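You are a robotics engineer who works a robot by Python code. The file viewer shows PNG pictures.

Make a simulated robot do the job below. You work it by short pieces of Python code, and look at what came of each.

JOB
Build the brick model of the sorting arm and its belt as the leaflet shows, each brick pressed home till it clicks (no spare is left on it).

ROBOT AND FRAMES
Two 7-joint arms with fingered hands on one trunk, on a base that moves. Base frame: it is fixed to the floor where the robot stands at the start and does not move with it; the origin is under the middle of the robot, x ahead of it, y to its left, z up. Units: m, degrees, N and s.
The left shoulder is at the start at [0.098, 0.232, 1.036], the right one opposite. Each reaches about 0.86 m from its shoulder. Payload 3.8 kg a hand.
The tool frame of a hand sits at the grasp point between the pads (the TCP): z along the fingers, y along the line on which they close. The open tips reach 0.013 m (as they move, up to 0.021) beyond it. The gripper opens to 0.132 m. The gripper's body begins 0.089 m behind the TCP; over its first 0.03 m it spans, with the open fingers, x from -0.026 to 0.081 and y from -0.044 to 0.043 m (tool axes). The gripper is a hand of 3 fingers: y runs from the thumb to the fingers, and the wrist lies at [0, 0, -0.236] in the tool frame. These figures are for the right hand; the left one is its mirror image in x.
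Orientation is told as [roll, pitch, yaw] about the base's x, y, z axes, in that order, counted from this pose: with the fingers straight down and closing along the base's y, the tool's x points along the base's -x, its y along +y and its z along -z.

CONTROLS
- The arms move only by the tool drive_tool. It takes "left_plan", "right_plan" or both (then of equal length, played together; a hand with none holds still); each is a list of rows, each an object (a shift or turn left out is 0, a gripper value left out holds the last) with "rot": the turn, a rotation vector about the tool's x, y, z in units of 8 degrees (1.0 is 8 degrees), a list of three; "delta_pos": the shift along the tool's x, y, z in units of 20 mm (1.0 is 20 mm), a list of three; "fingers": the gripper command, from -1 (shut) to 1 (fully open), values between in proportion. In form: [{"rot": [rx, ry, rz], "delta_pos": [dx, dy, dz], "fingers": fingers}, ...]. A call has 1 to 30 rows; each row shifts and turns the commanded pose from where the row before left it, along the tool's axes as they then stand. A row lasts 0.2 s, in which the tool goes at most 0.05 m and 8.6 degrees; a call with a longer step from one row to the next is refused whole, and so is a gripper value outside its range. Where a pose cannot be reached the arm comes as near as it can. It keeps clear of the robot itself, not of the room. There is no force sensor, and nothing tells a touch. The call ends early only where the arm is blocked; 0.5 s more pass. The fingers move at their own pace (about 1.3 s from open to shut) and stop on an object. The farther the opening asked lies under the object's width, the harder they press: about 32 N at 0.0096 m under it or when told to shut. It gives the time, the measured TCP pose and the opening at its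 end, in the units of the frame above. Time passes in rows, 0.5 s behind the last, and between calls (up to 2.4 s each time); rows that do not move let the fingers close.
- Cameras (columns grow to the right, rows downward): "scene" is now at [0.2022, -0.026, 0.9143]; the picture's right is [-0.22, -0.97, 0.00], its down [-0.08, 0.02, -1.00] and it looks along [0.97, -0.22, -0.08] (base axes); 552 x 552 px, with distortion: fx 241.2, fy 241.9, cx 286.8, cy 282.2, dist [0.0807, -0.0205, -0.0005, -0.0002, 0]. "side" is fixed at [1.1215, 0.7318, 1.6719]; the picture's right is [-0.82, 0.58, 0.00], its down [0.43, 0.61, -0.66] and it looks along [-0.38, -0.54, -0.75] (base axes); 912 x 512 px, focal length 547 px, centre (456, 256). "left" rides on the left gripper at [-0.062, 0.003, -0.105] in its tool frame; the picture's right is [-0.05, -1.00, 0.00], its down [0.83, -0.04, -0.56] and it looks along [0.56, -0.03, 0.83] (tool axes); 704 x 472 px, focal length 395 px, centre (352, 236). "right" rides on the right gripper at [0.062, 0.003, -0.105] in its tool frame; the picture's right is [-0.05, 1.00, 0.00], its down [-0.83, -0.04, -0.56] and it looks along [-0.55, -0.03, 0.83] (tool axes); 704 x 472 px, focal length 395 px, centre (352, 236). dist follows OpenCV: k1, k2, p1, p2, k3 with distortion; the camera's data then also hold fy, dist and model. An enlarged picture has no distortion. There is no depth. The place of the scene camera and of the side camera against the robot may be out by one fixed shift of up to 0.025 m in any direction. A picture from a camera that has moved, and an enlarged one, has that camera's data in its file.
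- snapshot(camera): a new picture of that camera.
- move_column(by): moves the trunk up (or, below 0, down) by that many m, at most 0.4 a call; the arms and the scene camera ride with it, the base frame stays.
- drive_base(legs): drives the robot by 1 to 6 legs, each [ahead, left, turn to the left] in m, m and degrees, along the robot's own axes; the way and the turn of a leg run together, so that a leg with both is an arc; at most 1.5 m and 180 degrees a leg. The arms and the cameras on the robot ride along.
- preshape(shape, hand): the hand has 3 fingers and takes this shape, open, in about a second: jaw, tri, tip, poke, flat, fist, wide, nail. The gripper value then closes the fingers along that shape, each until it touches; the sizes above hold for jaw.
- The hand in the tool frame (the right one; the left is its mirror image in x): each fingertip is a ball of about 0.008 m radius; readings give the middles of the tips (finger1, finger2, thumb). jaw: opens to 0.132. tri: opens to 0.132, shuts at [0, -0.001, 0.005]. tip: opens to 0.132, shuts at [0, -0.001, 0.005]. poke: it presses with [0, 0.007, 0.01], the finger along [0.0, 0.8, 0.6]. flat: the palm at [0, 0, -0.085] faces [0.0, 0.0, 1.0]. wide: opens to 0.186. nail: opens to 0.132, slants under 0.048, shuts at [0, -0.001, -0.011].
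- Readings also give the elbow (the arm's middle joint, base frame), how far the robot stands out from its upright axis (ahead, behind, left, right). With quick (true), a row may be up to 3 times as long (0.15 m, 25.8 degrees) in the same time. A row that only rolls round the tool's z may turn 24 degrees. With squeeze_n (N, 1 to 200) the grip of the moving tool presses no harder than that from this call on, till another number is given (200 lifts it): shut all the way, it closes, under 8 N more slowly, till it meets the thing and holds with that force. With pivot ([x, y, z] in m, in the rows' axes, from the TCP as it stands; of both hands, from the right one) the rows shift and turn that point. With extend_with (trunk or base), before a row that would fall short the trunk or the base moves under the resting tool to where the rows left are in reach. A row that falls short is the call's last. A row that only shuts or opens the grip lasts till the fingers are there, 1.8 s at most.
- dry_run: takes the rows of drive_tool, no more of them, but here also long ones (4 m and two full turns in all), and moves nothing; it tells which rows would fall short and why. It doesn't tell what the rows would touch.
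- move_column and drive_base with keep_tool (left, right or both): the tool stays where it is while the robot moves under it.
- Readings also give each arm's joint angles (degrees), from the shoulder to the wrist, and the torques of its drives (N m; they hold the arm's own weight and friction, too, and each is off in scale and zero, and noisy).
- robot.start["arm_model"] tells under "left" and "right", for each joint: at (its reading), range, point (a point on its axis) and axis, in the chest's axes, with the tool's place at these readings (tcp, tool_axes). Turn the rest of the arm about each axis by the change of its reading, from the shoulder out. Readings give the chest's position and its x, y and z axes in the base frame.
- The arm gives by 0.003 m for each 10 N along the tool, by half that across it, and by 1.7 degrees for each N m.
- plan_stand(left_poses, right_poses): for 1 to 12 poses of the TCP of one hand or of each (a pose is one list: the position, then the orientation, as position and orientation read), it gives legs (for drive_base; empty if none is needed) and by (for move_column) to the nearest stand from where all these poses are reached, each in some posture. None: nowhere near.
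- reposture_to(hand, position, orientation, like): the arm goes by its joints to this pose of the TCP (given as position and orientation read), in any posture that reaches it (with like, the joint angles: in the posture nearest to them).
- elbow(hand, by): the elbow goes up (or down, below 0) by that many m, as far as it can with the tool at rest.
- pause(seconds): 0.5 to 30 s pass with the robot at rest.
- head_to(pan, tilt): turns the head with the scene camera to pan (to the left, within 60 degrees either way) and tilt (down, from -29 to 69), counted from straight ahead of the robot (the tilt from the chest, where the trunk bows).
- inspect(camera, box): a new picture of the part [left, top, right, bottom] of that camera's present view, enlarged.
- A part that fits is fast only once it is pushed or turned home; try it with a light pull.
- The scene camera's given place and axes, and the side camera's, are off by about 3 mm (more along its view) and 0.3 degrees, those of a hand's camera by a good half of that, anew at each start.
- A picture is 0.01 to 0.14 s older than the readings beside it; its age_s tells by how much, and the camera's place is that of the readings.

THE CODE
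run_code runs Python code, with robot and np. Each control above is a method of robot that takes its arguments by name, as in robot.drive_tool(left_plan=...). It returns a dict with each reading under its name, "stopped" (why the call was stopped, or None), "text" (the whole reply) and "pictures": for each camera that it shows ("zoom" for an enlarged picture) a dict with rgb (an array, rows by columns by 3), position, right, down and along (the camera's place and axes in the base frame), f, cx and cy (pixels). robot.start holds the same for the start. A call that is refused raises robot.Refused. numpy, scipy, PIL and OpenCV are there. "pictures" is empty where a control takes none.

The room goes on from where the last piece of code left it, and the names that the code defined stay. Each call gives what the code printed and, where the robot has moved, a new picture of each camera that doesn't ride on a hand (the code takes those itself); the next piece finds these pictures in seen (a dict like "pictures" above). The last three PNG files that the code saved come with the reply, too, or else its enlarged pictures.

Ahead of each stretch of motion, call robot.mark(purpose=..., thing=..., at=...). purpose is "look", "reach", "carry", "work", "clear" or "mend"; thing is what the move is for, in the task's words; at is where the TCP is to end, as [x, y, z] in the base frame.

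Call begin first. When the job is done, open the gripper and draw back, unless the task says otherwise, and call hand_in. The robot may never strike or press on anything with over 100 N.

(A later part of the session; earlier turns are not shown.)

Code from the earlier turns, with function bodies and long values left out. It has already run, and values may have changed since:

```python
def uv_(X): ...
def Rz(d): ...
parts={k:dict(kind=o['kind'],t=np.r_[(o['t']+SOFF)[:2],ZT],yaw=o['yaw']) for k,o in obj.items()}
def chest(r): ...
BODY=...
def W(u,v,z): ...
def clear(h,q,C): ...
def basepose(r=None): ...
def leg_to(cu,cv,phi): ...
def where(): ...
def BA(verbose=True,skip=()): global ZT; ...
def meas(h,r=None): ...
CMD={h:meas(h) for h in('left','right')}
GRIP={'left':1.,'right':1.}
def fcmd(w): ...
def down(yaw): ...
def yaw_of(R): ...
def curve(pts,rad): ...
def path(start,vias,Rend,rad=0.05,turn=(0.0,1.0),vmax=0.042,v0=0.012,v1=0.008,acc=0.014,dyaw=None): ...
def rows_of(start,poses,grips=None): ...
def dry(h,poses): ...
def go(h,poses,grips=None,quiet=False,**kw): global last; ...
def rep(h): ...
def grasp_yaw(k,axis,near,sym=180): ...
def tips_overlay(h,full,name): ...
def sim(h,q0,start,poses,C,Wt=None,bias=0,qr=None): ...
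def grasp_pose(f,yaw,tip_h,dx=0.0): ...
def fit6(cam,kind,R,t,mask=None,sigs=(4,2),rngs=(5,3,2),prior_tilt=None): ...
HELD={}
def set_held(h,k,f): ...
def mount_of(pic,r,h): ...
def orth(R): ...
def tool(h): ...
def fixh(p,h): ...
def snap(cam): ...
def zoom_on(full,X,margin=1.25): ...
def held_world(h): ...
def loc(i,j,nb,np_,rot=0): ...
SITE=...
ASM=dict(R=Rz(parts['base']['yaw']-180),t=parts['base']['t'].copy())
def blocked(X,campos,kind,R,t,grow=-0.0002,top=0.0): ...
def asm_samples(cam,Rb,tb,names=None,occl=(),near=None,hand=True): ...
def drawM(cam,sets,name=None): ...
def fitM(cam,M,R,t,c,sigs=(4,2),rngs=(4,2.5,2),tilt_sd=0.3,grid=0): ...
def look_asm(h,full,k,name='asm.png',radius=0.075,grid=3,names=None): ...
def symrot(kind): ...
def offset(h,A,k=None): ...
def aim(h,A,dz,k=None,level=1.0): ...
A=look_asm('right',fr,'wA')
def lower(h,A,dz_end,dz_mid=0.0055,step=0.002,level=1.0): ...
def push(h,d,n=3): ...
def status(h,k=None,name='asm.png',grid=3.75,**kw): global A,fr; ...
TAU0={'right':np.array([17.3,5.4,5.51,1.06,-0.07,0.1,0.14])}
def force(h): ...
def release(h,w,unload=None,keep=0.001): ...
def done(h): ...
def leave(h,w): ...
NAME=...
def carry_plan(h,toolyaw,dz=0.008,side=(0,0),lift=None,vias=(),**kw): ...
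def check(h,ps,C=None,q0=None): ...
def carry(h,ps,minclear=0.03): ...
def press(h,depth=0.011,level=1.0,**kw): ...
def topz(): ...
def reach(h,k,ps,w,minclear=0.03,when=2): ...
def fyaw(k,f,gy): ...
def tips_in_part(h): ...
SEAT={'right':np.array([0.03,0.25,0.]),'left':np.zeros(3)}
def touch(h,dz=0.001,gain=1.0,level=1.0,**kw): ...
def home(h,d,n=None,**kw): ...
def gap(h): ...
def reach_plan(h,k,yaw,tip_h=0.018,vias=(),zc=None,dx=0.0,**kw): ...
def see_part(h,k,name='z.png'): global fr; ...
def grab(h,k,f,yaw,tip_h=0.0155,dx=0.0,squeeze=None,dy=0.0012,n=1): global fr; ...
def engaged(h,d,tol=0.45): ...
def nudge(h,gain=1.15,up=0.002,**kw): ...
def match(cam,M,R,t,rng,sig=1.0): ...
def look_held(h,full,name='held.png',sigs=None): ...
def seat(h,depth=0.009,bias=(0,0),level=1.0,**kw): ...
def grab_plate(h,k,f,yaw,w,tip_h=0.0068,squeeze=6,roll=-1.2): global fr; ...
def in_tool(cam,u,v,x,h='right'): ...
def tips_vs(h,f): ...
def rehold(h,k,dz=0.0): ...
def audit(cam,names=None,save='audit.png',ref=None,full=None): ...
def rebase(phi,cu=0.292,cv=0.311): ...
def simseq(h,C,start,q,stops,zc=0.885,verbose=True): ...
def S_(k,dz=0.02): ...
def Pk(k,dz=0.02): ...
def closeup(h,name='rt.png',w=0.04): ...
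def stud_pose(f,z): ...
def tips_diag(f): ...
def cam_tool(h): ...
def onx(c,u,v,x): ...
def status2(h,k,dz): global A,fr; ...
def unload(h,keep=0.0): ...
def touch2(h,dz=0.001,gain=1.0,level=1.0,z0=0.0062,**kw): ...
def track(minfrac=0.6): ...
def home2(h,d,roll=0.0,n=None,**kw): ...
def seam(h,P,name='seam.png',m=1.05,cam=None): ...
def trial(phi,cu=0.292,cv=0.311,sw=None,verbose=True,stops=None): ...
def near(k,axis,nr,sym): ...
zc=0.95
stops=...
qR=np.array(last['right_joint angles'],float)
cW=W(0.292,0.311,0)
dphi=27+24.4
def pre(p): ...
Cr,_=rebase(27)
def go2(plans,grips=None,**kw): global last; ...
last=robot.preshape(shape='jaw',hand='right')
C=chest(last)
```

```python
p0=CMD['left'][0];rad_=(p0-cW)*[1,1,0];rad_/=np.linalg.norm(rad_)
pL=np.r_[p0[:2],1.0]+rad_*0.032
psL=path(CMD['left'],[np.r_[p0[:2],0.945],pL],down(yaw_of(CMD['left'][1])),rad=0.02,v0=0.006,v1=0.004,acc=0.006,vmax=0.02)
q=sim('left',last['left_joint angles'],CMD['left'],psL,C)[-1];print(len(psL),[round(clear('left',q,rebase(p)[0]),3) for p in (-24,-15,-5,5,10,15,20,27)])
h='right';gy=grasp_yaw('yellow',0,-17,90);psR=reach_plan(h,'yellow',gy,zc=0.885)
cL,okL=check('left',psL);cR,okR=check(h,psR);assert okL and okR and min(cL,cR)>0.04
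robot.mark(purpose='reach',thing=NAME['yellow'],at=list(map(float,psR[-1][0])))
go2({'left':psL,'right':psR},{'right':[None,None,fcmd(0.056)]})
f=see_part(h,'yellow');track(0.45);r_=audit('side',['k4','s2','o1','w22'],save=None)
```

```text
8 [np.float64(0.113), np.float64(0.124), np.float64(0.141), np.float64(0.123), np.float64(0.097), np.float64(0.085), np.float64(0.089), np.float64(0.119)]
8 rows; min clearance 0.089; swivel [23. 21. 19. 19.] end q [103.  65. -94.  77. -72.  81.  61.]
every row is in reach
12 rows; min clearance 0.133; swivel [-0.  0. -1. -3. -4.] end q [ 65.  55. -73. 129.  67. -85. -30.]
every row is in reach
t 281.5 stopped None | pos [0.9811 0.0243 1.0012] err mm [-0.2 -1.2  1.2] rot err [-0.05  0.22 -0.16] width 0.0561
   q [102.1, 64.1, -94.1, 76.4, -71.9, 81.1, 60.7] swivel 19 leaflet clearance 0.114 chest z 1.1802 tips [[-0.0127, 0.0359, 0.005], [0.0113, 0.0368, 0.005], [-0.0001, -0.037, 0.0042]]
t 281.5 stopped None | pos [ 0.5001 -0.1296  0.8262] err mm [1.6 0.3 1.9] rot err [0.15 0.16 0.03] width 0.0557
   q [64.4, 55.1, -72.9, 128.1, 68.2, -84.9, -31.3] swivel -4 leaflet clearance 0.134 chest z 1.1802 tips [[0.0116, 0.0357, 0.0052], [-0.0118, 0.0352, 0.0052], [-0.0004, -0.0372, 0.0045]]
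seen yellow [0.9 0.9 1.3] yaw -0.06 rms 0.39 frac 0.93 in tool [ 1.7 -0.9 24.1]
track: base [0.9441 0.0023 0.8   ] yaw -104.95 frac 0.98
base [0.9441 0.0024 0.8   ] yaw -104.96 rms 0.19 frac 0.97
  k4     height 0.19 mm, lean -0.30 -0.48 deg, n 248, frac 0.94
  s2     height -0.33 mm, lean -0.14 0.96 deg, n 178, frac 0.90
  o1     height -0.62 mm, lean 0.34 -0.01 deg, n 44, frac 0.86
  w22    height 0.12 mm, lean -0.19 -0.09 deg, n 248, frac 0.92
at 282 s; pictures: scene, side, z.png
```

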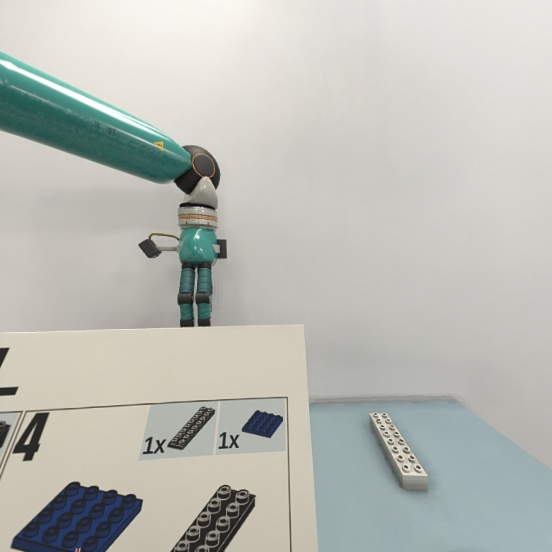

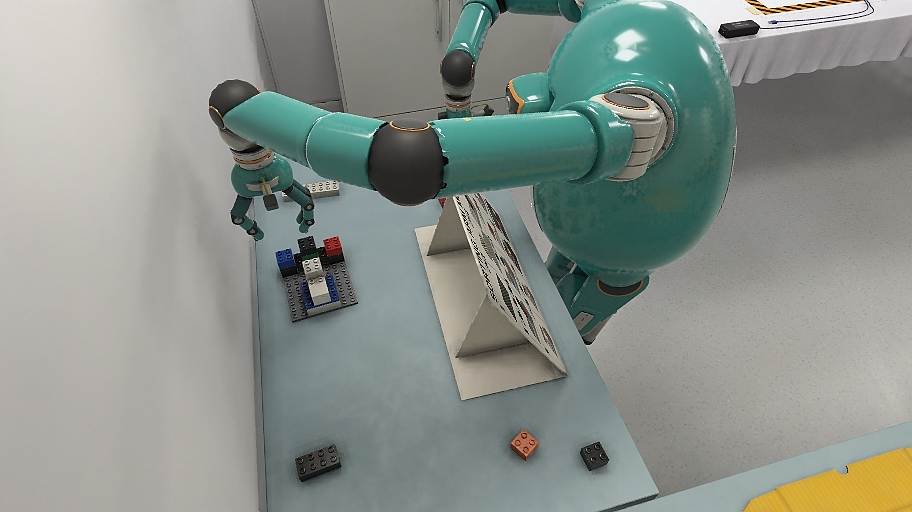

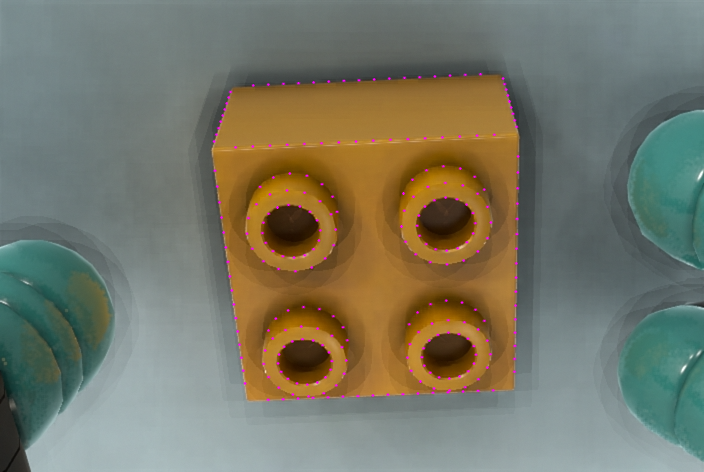

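```python
grab(h,'yellow',f,fyaw('yellow',f,gy))
p_,hd=basepose();dphi=27-(hd+20)
hov=S_('yellow',0.02+0.042);pp=p_+Rz(-dphi)@(hov-cW);pp[2]=hov[2]
p0=CMD[h][0]
ps=path(CMD[h],[np.r_[p0[:2],0.875],np.r_[pp[:2]*0.5+p0[:2]*0.5,0.92],pp],down(-15-dphi),rad=0.028,turn=(0.15,0.95),v0=0.006,v1=0.008,acc=0.011)
c,ok=check(h,ps);assert ok and c>0.05
robot.mark(purpose='carry',thing=NAME['yellow'],at=list(map(float,hov)))
go(h,ps)
print([round(clear(hh,last[hh+'_joint angles'],rebase(p)[0]),3) for hh in CMD for p in (-10,5,15,27)])
last=robot.drive_base(legs=[leg_to(0.292,0.311,27)]);print(last['stopped']);where()
for hh in CMD: CMD[hh]=meas(hh);rep(hh)
print(meas(h)[0]-hov);track(0.4)
```

```text
t 283.5 stopped None | pos [ 0.4995 -0.1285  0.8221] err mm [2.7 0.5 1.3] rot err [0.35 0.31 0.11] width 0.027
   q [63.9, 55.1, -73.3, 128.2, 67.5, -84.7, -31.1] swivel -4 leaflet clearance 0.134 chest z 1.1802 tips [[0.0124, 0.0202, 0.0046], [-0.0114, 0.0203, 0.0052], [0.0002, -0.0225, 0.0029]]
held yellow in tool mm [-0.5 -2.2 20.1] lean deg [0.45 1.03] yaw 90.53 rms 0.45 frac 0.92
tips [[22.0, 13.0, 16.0], [22.3, -10.8, 15.2], [-20.6, 0.4, 16.8]]
11 rows; min clearance 0.134; swivel [-4. -2. -1. -2. -2.] end q [ 75.  63. -61.  86.  87. -90. -30.]
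every row is in reach
t 286.2 stopped None | pos [ 0.5428 -0.3812  0.9351] err mm [1.7 1.5 0.4] rot err [ 0.16  0.39 -0.1 ] width 0.0272
   q [75.3, 63.2, -61.6, 86.2, 87.2, -90.3, -29.5] swivel -2 leaflet clearance 0.335 chest z 1.1799 tips [[0.0124, 0.0202, 0.0046], [-0.0114, 0.0203, 0.0052], [0.0002, -0.0225, 0.0029]]
[np.float64(0.132), np.float64(0.125), np.float64(0.086), np.float64(0.119), np.float64(0.258), np.float64(0.193), np.float64(0.172), np.float64(0.146)]
None
stand u,v,phi [0.29  0.306] 27.5
t 288.7 stopped None | pos [0.882  0.557  1.0006] err mm [0. 0. 0.] rot err [0. 0. 0.] width 0.0561
   q [102.2, 64.2, -94.1, 76.6, -71.9, 81.1, 60.8] swivel 19 leaflet clearance 0.120 chest z 1.1807 tips [[-0.0127, 0.0359, 0.005], [0.0113, 0.0368, 0.005], [-0.0001, -0.037, 0.0042]]
t 288.7 stopped None | pos [ 0.9308 -0.0375  0.9345] err mm [0. 0. 0.] rot err [0. 0. 0.] width 0.0272
   q [75.1, 63.3, -61.6, 86.4, 87.1, -90.0, -29.4] swivel -2 leaflet clearance 0.147 chest z 1.1807 tips [[0.0124, 0.0202, 0.0046], [-0.0114, 0.0203, 0.0052], [0.0002, -0.0225, 0.0029]]
[ 0.00021375  0.00647415 -0.00016802]
track: base [0.9441 0.0025 0.8002] yaw -104.95 frac 0.98
at 289 s; pictures: scene, side, held.png
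```

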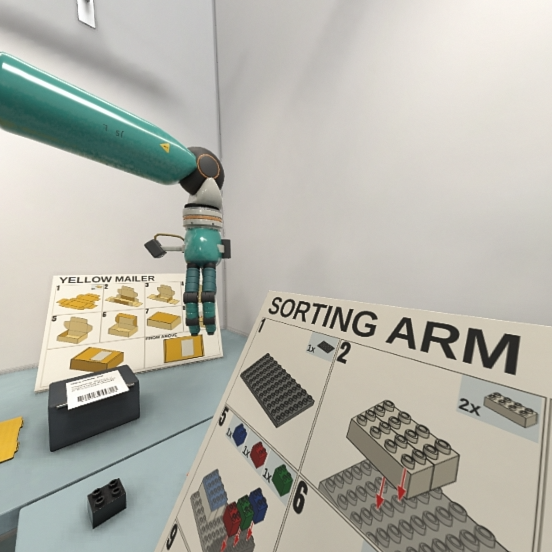

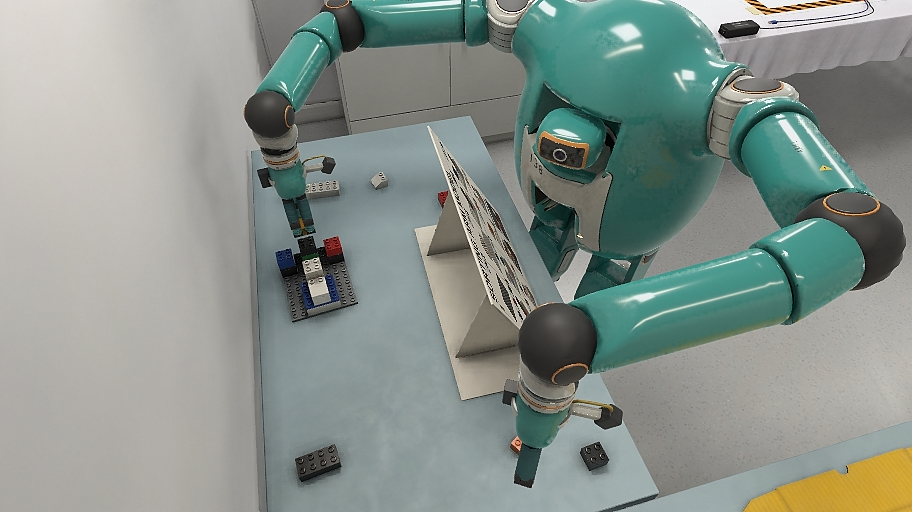

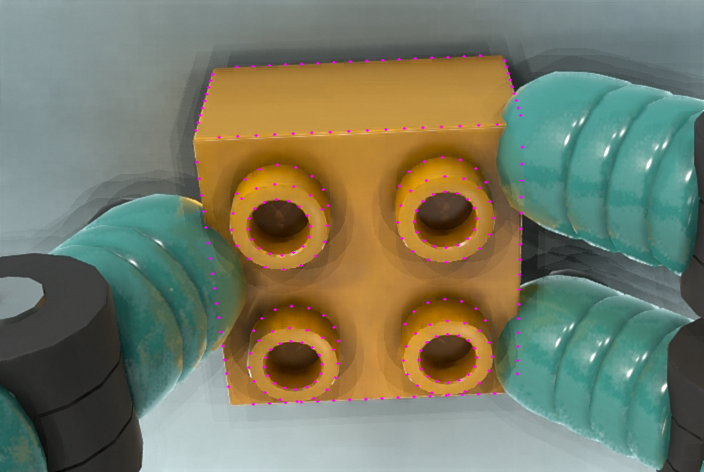

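```python
def hover(h,dz=0.0072,side=(0,0),level=1.0):
    p1,R1_=aim(h,A,dz,level=level);p1=p1+A['R']@np.r_[side,0];p0=CMD[h][0]
    ps=path(CMD[h],[np.r_[p1[:2],p1[2]+(p0[2]-p1[2])*0.5],p1],R1_,rad=0.008,turn=(0,0.7),v0=0.006,v1=0.004,acc=0.008)
    ASM.update(R=Rz(np.degrees(np.arctan2(A['R'][1,0],A['R'][0,0]))),t=A['t'].copy())
    robot.mark(purpose='carry',thing=NAME[HELD[h]['k']],at=list(map(float,p1)))
    go(h,ps);TAU0[h]=np.array(last[h+'_joint torques']);return status(h,grid=4.5)
d,e=status(h,grid=5.25)
assert A['frac']>0.75
d,e=hover(h)
```

```text
held yellow in tool mm [-0.8 -2.3 20.2] lean deg [0.32 1.2 ] yaw 90.6 rms 0.32 frac 0.95
model: shift [ 0.98  0.84 -0.44 -0.13  0.03  0.29] n 909 rms 0.43 frac 0.90
OFFSET mm [-5.54 -2.47 41.46] deg [ 0.43 -1.28 -0.31] | base at [0.9433 0.0013 0.8018] yaw -104.91
t 290.5 stopped None | pos [ 0.9305 -0.0437  0.9011] err mm [-1.2  0.2  0.8] rot err [-0.4  -0.03  0.09] width 0.0272
   q [71.5, 62.9, -61.8, 85.5, 85.7, -86.0, -31.5] swivel -1 leaflet clearance 0.146 chest z 1.1807 tips [[0.0124, 0.0202, 0.0046], [-0.0114, 0.0203, 0.0052], [0.0002, -0.0225, 0.0029]]
held yellow in tool mm [-0.7 -2.3 20.1] lean deg [0.34 1.15] yaw 90.54 rms 0.39 frac 0.97
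model: shift [ 1.27  0.62  0.67 -0.11 -0.03  0.01] n 853 rms 0.38 frac 0.91
OFFSET mm [-0.31 -0.67  8.1 ] deg [ 0.17 -0.13  0.14] | base at [ 9.435e-01 -1.000e-04  8.025e-01] yaw -104.90
at 291 s; pictures: scene, side, asm.png
```

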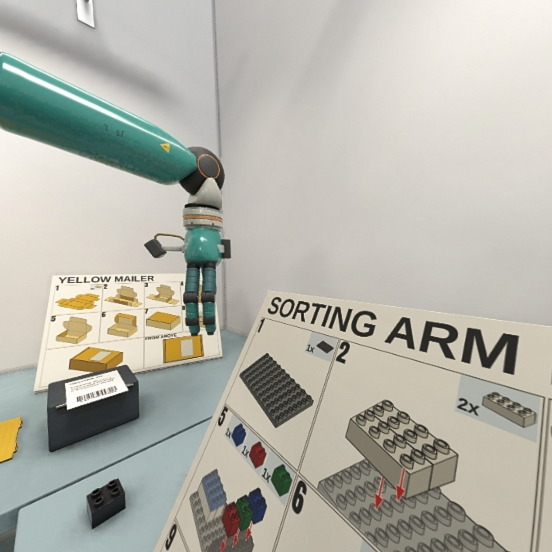

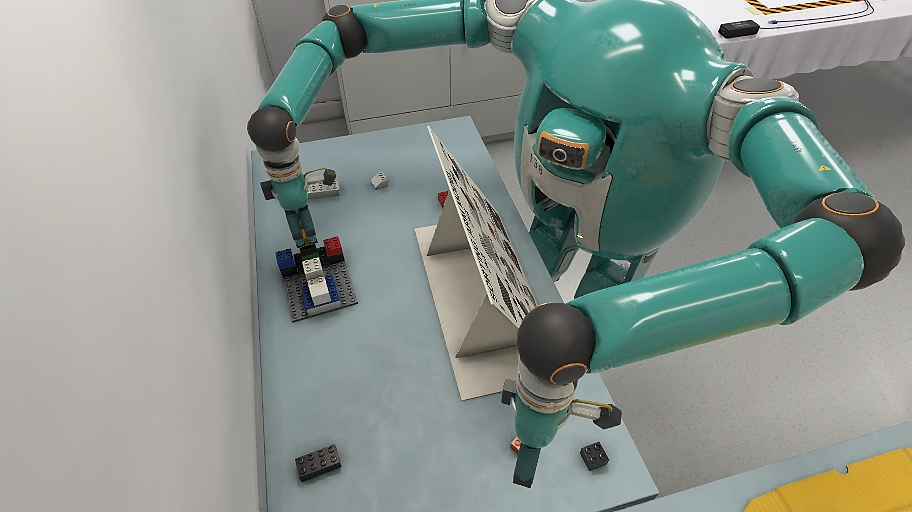

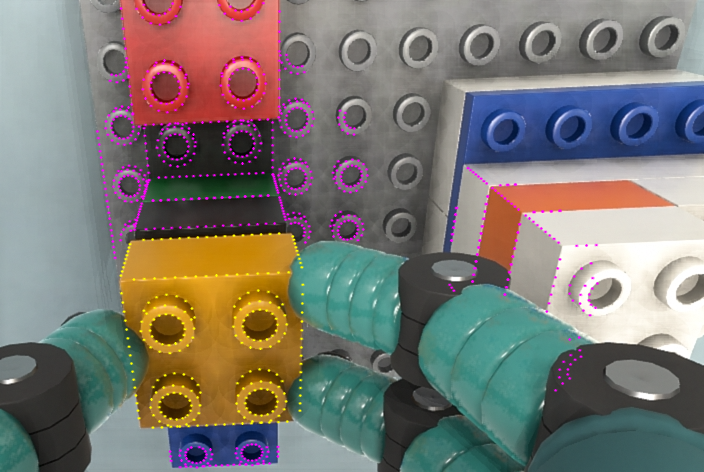

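```python
d,e=touch2(h,dz=0.0008,gain=0.7)
if engaged(h,d): d,e=home2(h,0.012,roll=1.0)
```

```text
t 291.3 stopped None | pos [ 0.9308 -0.0439  0.8953] err mm [-1.5  0.5  2.3] rot err [-0.13 -0.06 -0.17] width 0.0272
   q [70.9, 62.5, -61.7, 84.8, 85.6, -85.4, -31.7] swivel -1 leaflet clearance 0.145 chest z 1.1807 tips [[0.0124, 0.0202, 0.0046], [-0.0114, 0.0203, 0.0052], [0.0002, -0.0225, 0.0029]]
held yellow in tool mm [-0.8 -2.3 19.9] lean deg [0.37 1.22] yaw 90.38 rms 0.43 frac 0.97
model: shift [-0.43 -0.48 -0.88 -0.18 -0.04 -0.1 ] n 844 rms 0.36 frac 0.93
OFFSET mm [-0.06  0.11  3.25] deg [0.07 0.09 0.01] | base at [9.430e-01 4.000e-04 8.016e-01] yaw -105.00
force on the world N [ 1.3  0.2 -5.4]
t 292.6 stopped None | pos [ 0.9313 -0.0434  0.8907] err mm [-1.   1.   9.7] rot err [-0.11 -0.38 -0.07] width 0.0276
   q [69.9, 62.7, -61.2, 84.6, 85.6, -84.1, -32.5] swivel -1 leaflet clearance 0.146 chest z 1.181 tips [[0.0124, 0.0202, 0.0046], [-0.0114, 0.0203, 0.0052], [0.0002, -0.0225, 0.0029]]
held yellow in tool mm [-0.7 -2.5 18.8] lean deg [0.49 2.45] yaw 90.47 rms 0.47 frac 0.97
model: shift [-0.79 -0.53 -0.65 -0.11  0.01 -0.08] n 841 rms 0.35 frac 0.92
OFFSET mm [-0.13  0.2  -0.23] deg [ 0.36 -0.05  0.02] | base at [9.431e-01 9.000e-04 8.019e-01] yaw -104.97
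force on the world N [  2.5   1.1 -19.2]
[[22.0, 13.1, 15.3], [22.3, -10.7, 14.5], [-20.6, 0.6, 15.0]]
gap -0.31 mm (raw -0.23)
at 293 s; pictures: scene, side, asm.png
```

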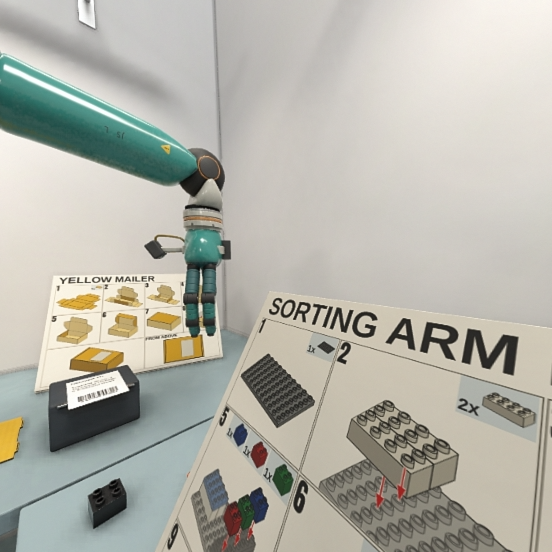

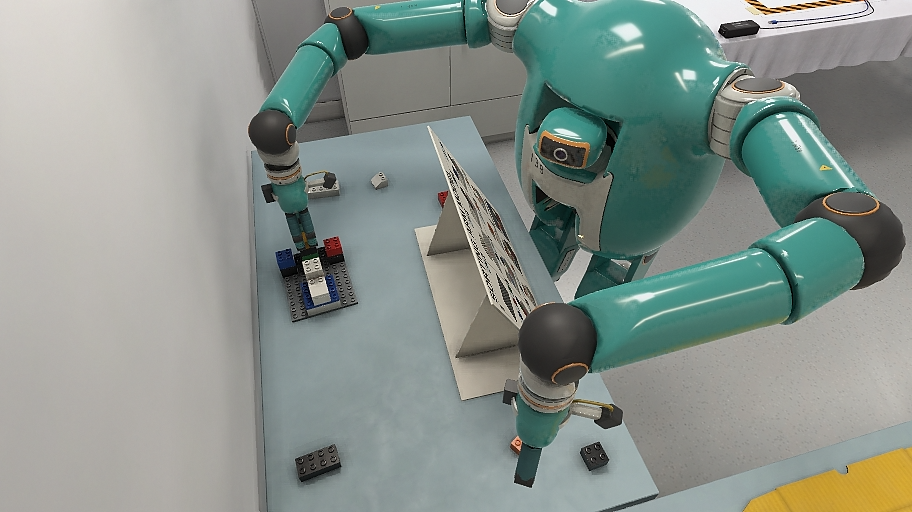

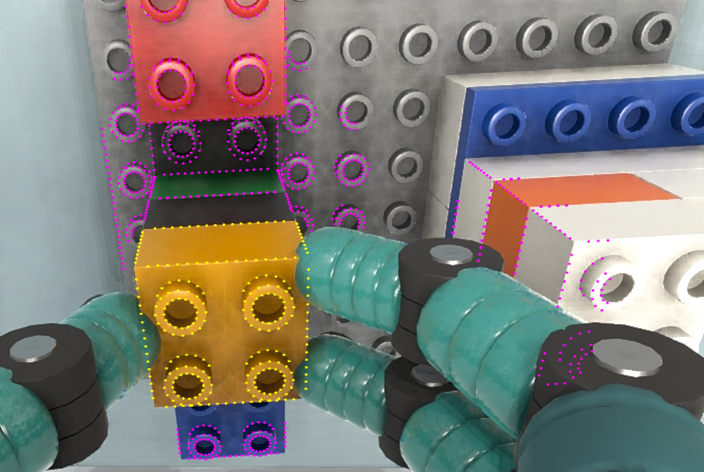

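```python
leave(h,0.046)
gy=grasp_yaw('w82',1,-25,180);ps=reach_plan(h,'w82',gy,dx=-0.008,zc=0.932)
f=reach(h,'w82',ps,0.056,when=3);track(0.45);r_=audit('side',['k4','s2','w22','yellow'],save=None)
```

```text
12 rows; min clearance 0.146; swivel [-2.  2. 11. 18. 18.] end q [ 49.  87. -62.  92.  91. -67. -41.]
every row is in reach
t 298.0 stopped None | pos [ 0.8435 -0.2512  0.826 ] err mm [-1.4 -0.4  1.7] rot err [-0.04 -0.09  0.05] width 0.055
   q [48.2, 87.4, -60.3, 91.9, 90.8, -67.1, -41.4] swivel 18 leaflet clearance 0.201 chest z 1.1793 tips [[0.0122, 0.0352, 0.0048], [-0.0113, 0.0349, 0.0043], [0.0005, -0.0362, 0.004]]
seen w82 [-0.8 -0.1  1.3] yaw 0.01 rms 0.25 frac 0.99 in tool [ 7.7 -0.6 23.5]
track: base [0.9444 0.0025 0.8   ] yaw -104.97 frac 0.98
base [0.9443 0.0025 0.7999] yaw -104.98 rms 0.19 frac 0.97
  k4     height 0.96 mm, lean -0.75 -1.03 deg, n 68, frac 0.91
  s2     height -0.29 mm, lean -0.19 0.94 deg, n 178, frac 0.92
  w22    height 0.13 mm, lean -0.22 -0.04 deg, n 248, frac 0.92
  yellow height 0.12 mm, lean -0.44 -0.34 deg, n 248, frac 0.97
at 298 s; pictures: scene, side, z.png
```

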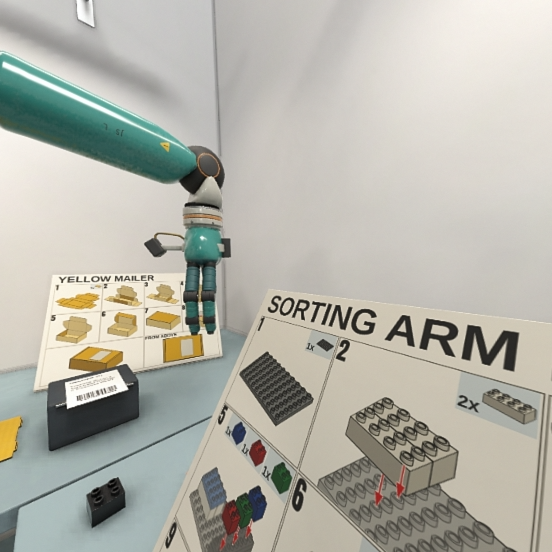

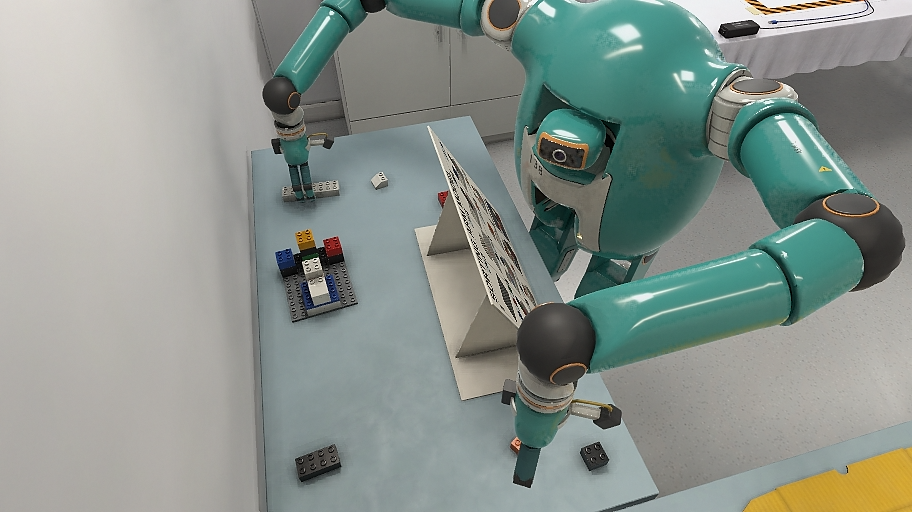

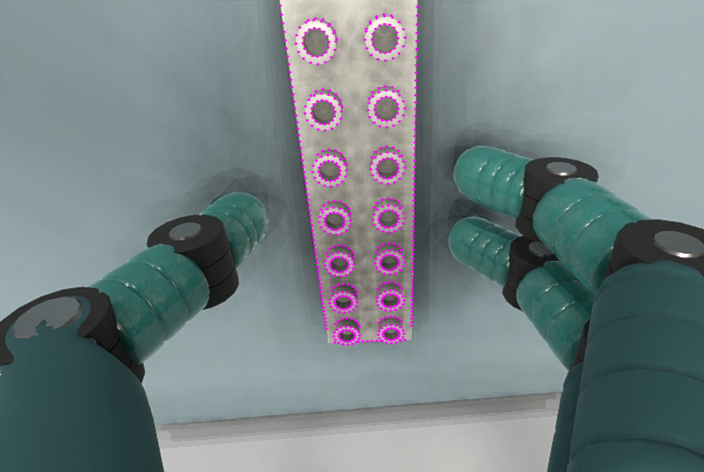

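```python
grab(h,'w82',f,fyaw('w82',f,gy),tip_h=0.0135,dx=-0.008,n=2)
ps=carry_plan(h,-105,dz=0.008);c,ok=check(h,ps);assert ok and c>0.04
robot.mark(purpose='carry',thing=NAME['w82'],at=list(map(float,ps[-1][0])))
go(h,ps);TAU0[h]=np.array(last[h+'_joint torques']);SEAT['right']=np.array([0.15,0,0]);d,e=status(h,grid=4.5,radius=0.125)
```

```text
t 300.5 stopped None | pos [ 0.8442 -0.2505  0.8203] err mm [-1.2 -0.   1. ] rot err [-0.08 -0.12  0.07] width 0.0274
   q [47.9, 86.9, -60.5, 91.5, 90.4, -66.7, -41.4] swivel 18 leaflet clearance 0.201 chest z 1.1793 tips [[0.0118, 0.0206, 0.0052], [-0.0118, 0.0215, 0.0053], [0.0, -0.021, 0.0032]]
held w82 in tool mm [ 7.8 -1.5 17.2] lean deg [0.25 1.66] yaw 0.6 rms 0.25 frac 0.98
tips [[4.2, -21.7, 12.7], [-19.4, -22.9, 12.5], [-8.1, 19.8, 13.4]]
16 rows; min clearance 0.131; swivel [18. 15.  8.  3. -3. -4. -4.] end q [ 75.  58. -61.  85.  83. -89.  63.]
every row is in reach
t 304.1 stopped None | pos [ 0.9412 -0.0071  0.916 ] err mm [-0.9 -0.1 -0.7] rot err [-0.06 -0.02  0.07] width 0.0271
   q [74.9, 58.1, -62.1, 84.3, 83.1, -88.2, 62.7] swivel -3 leaflet clearance 0.132 chest z 1.1812 tips [[0.0118, 0.0206, 0.0052], [-0.0118, 0.0215, 0.0053], [0.0, -0.021, 0.0032]]
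held w82 in tool mm [ 7.7 -1.5 17.3] lean deg [0.18 1.7 ] yaw 0.58 rms 0.25 frac 0.98
model: shift [-1.09 -1.04  0.39 -0.07  0.12  0.1 ] n 1141 rms 0.30 frac 0.80
OFFSET mm [ 1.5  -0.07  7.47] deg [ 0.1  -0.12 -0.02] | base at [0.9423 0.0024 0.8022] yaw -104.88
at 304 s; pictures: scene, side, held.png, asm.png
```

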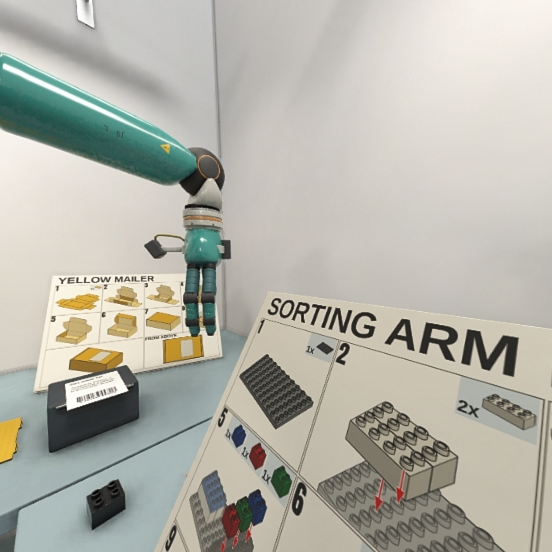

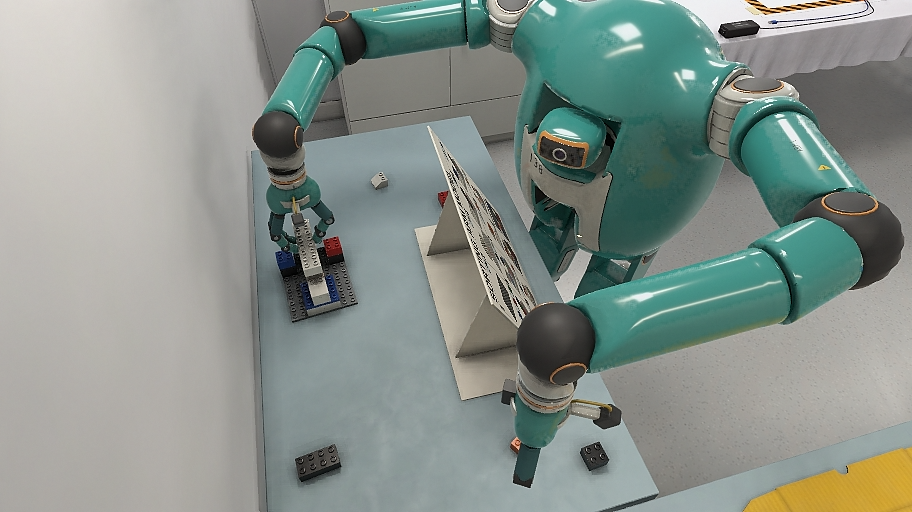

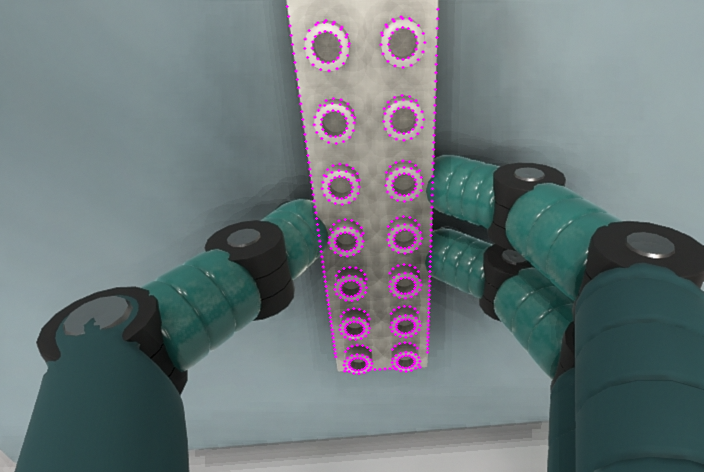

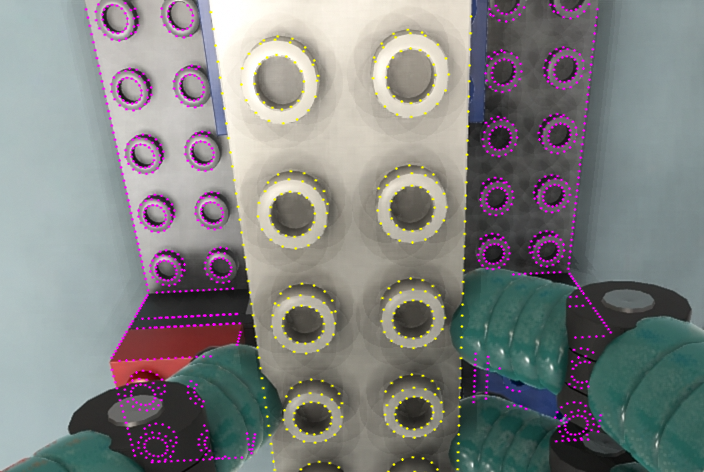

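```python
d,e=touch2(h,dz=0.0008,gain=0.7,radius=0.125)
print(engaged(h,d))
seam(h,[[-70,-22,89],[-70,22,89],[64,0,112],[-70,0,70]],'seam2.png',cam='side')
```

```text
t 304.8 stopped None | pos [ 0.9412 -0.0064  0.9125] err mm [-1.2 -0.3  2.5] rot err [-0.13 -0.21  0.05] width 0.0275
   q [74.5, 57.8, -62.2, 83.9, 82.8, -87.7, 62.4] swivel -3 leaflet clearance 0.131 chest z 1.1816 tips [[0.0118, 0.0206, 0.0052], [-0.0118, 0.0215, 0.0053], [0.0, -0.021, 0.0032]]
held w82 in tool mm [ 7.7 -1.7 17.1] lean deg [0.34 1.91] yaw 0.56 rms 0.26 frac 0.98
model: shift [ 1.35  0.88 -0.07 -0.09  0.09  0.06] n 1219 rms 0.30 frac 0.80
OFFSET mm [-0.16 -0.13  3.73] deg [ 0.03 -0.13 -0.02] | base at [0.9427 0.001  0.8022] yaw -104.81
force on the world N [ 2.1 -0.1 -5.2]
True
at 305 s; pictures: scene, side, asm.png, seam2.png
```

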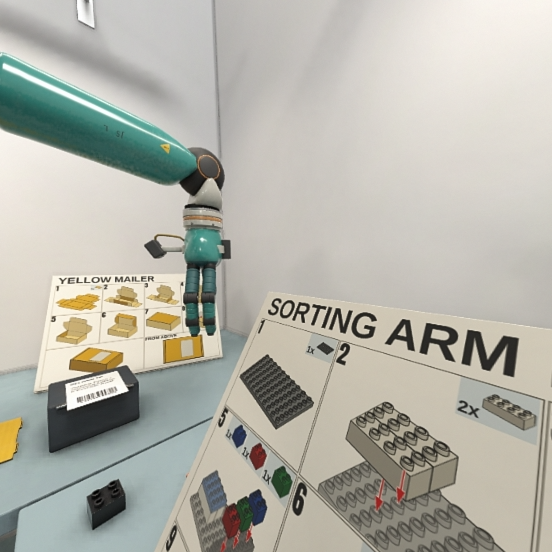

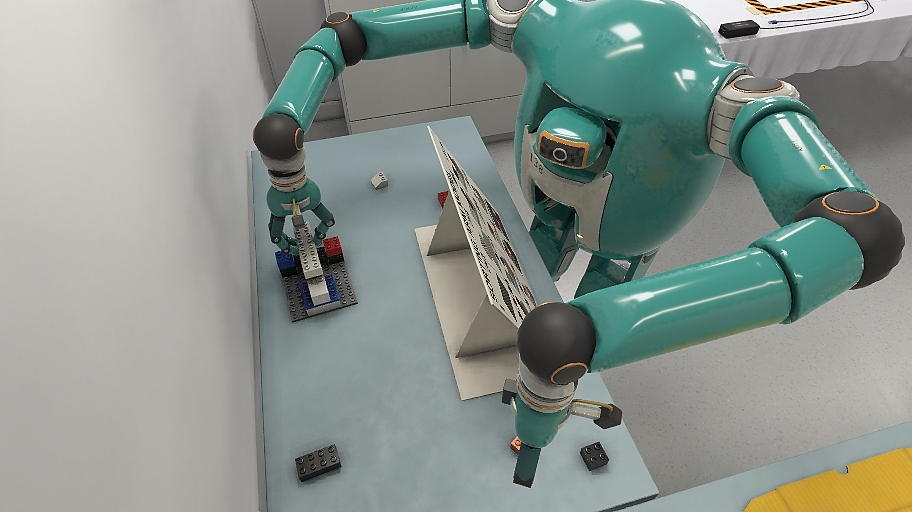

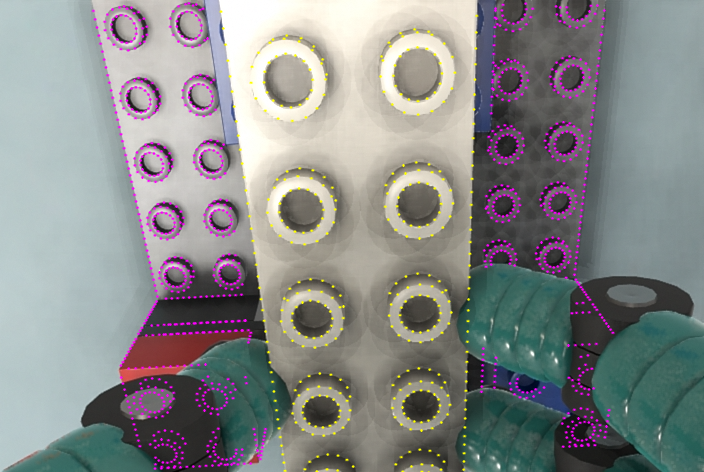

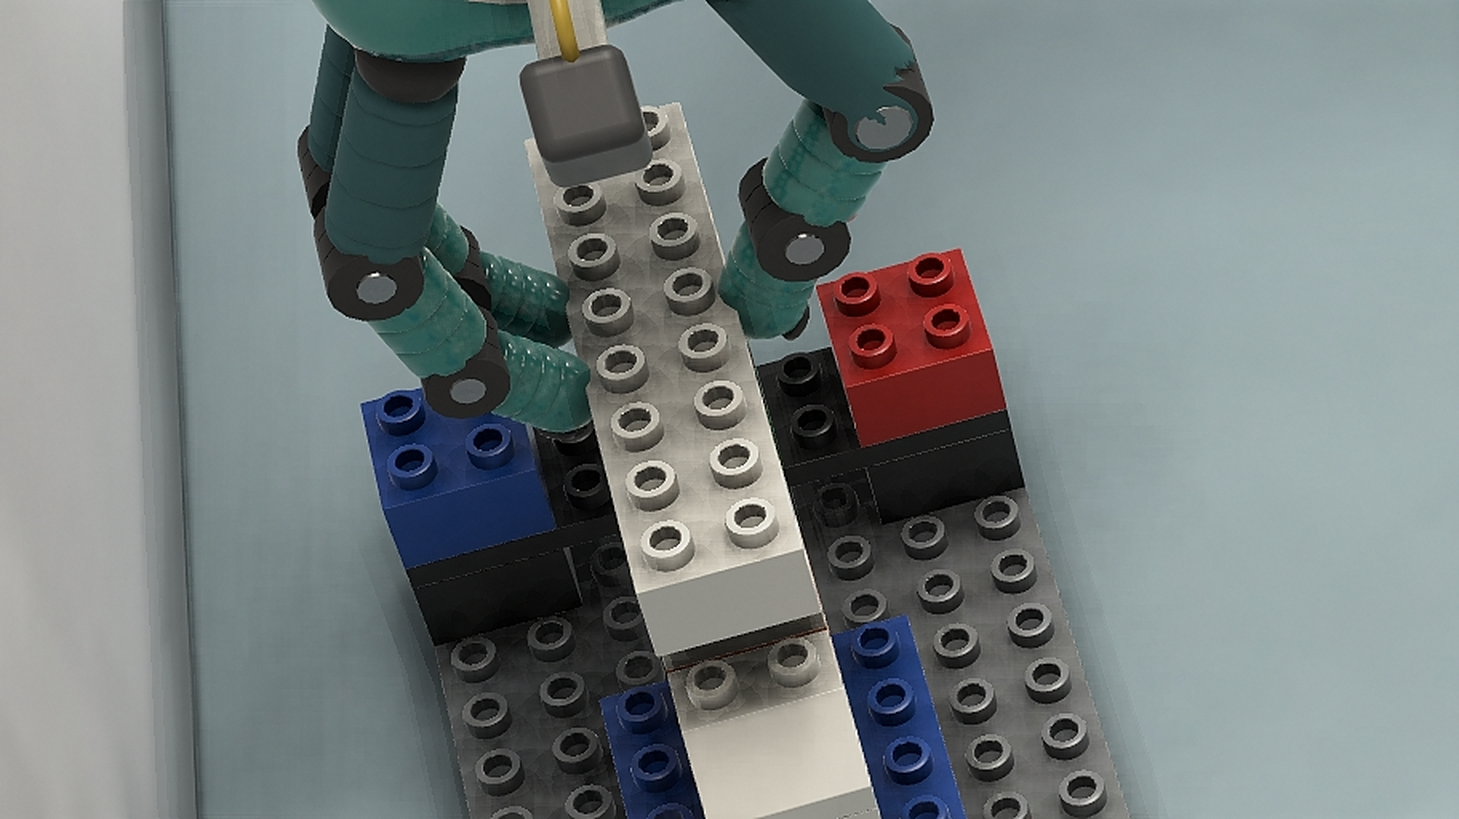

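```python
d,e=home2(h,0.015,roll=1.0,radius=0.125)
```

```text
t 306.1 stopped None | pos [ 0.9421 -0.0059  0.9069] err mm [-0.3  0.2 11.9] rot err [-0.06 -0.33  0.05] width 0.0282
   q [73.9, 57.6, -62.3, 84.3, 81.5, -86.8, 63.0] swivel -3 leaflet clearance 0.132 chest z 1.1825 tips [[0.0118, 0.0206, 0.0052], [-0.0118, 0.0215, 0.0053], [0.0, -0.021, 0.0032]]
held w82 in tool mm [ 7.5 -1.7 15.8] lean deg [0.41 2.61] yaw 0.49 rms 0.28 frac 0.98
model: shift [ 1.14  0.8  -0.51  0.11 -0.    0.07] n 1198 rms 0.29 frac 0.79
OFFSET mm [-0.09  0.12  0.32] deg [ 0.21 -0.06 -0.06] | base at [0.9429 0.001  0.8017] yaw -104.81
force on the world N [  4.    2.3 -23.5]
[[4.4, -21.7, 11.6], [-19.2, -22.9, 11.4], [-7.7, 19.8, 11.6]]
gap -0.15 mm (raw 0.32)
at 306 s; pictures: scene, side, asm.png
```

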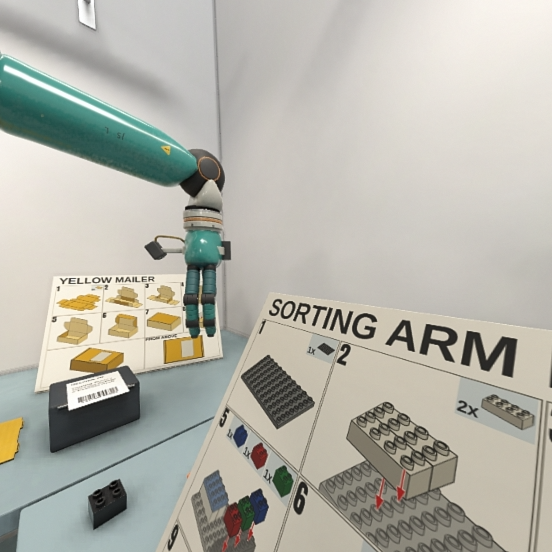

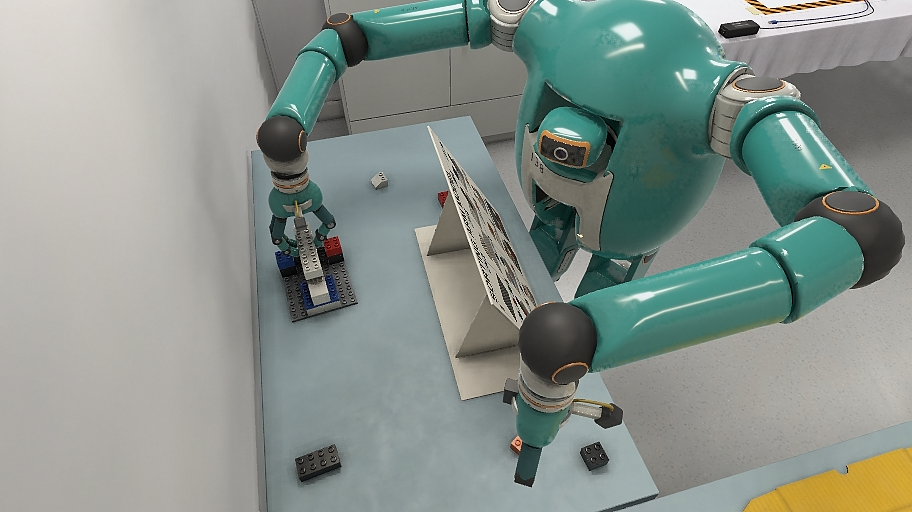

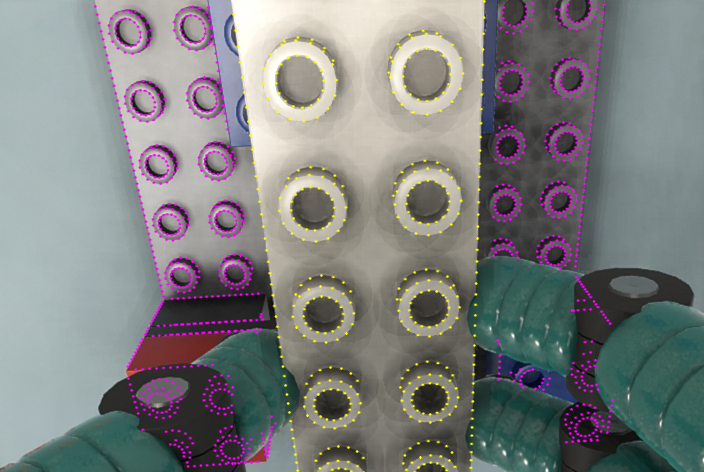

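```python
leave(h,0.056)
gy=grasp_yaw('s1',1,-9,360);print(gy);ps=reach_plan(h,'s1',gy,tip_h=0.0135,dx=0.002,zc=0.948)
print([ (np.round(uv_(p[0]),3).tolist(),round(yaw_of(p[1]))) for p in ps])
f=reach(h,'s1',ps,0.056,when=3);tips_vs(h,f);track(0.45);r_=audit('side',['s2','w82'])
```

```text
-8.654331366695203
[([0.888, 0.317, 0.92], -104), ([0.883, 0.31, 0.942], -104), ([0.864, 0.283, 0.948], -99), ([0.846, 0.257, 0.948], -91), ([0.831, 0.234, 0.948], -83), ([0.817, 0.213, 0.948], -75), ([0.803, 0.194, 0.948], -68), ([0.79, 0.175, 0.948], -60), ([0.777, 0.156, 0.948], -52), ([0.764, 0.137, 0.948], -44), ([0.75, 0.117, 0.948], -36), ([0.736, 0.096, 0.948], -28), ([0.72, 0.073, 0.946], -20), ([0.71, 0.059, 0.92], -12), ([0.71, 0.059, 0.88], -9), ([0.71, 0.059, 0.849], -9), ([0.71, 0.059, 0.829], -9), ([0.71, 0.059, 0.82], -9)]
18 rows; min clearance 0.084; swivel [-4. -1.  5. 13. 26. 32. 32.] end q [ 41. 103. -69. 130.  76. -53. -30.]
every row is in reach
t 312.3 stopped None | pos [ 0.6862 -0.1865  0.8195] err mm [-1.6  0.7 -0.3] rot err [-0.31 -0.05 -0.15] width 0.0555
   q [38.3, 102.7, -65.8, 129.8, 75.7, -54.0, -28.8] swivel 31 leaflet clearance 0.139 chest z 1.1813 tips [[0.0126, 0.0352, 0.005], [-0.0124, 0.0364, 0.0056], [-0.0003, -0.0373, 0.0041]]
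seen s1 [0.3 0.  1.5] yaw 0.16 rms 0.55 frac 0.90 in tool [-3.4 -2.  16.4]
tips against part [[-15.7, 37.3, 11.3], [9.3, 38.4, 10.7], [-3.3, -35.2, 12.5]]
track: base [0.9447 0.0021 0.8002] yaw -104.88 frac 0.98
base [0.9447 0.0019 0.8   ] yaw -104.90 rms 0.19 frac 0.97
  s2     height -0.38 mm, lean -0.16 1.59 deg, n 178, frac 0.85
  w82    height 0.13 mm, lean -0.17 -0.10 deg, n 812, frac 0.99
at 312 s; pictures: scene, side, z.png, audit.png
```

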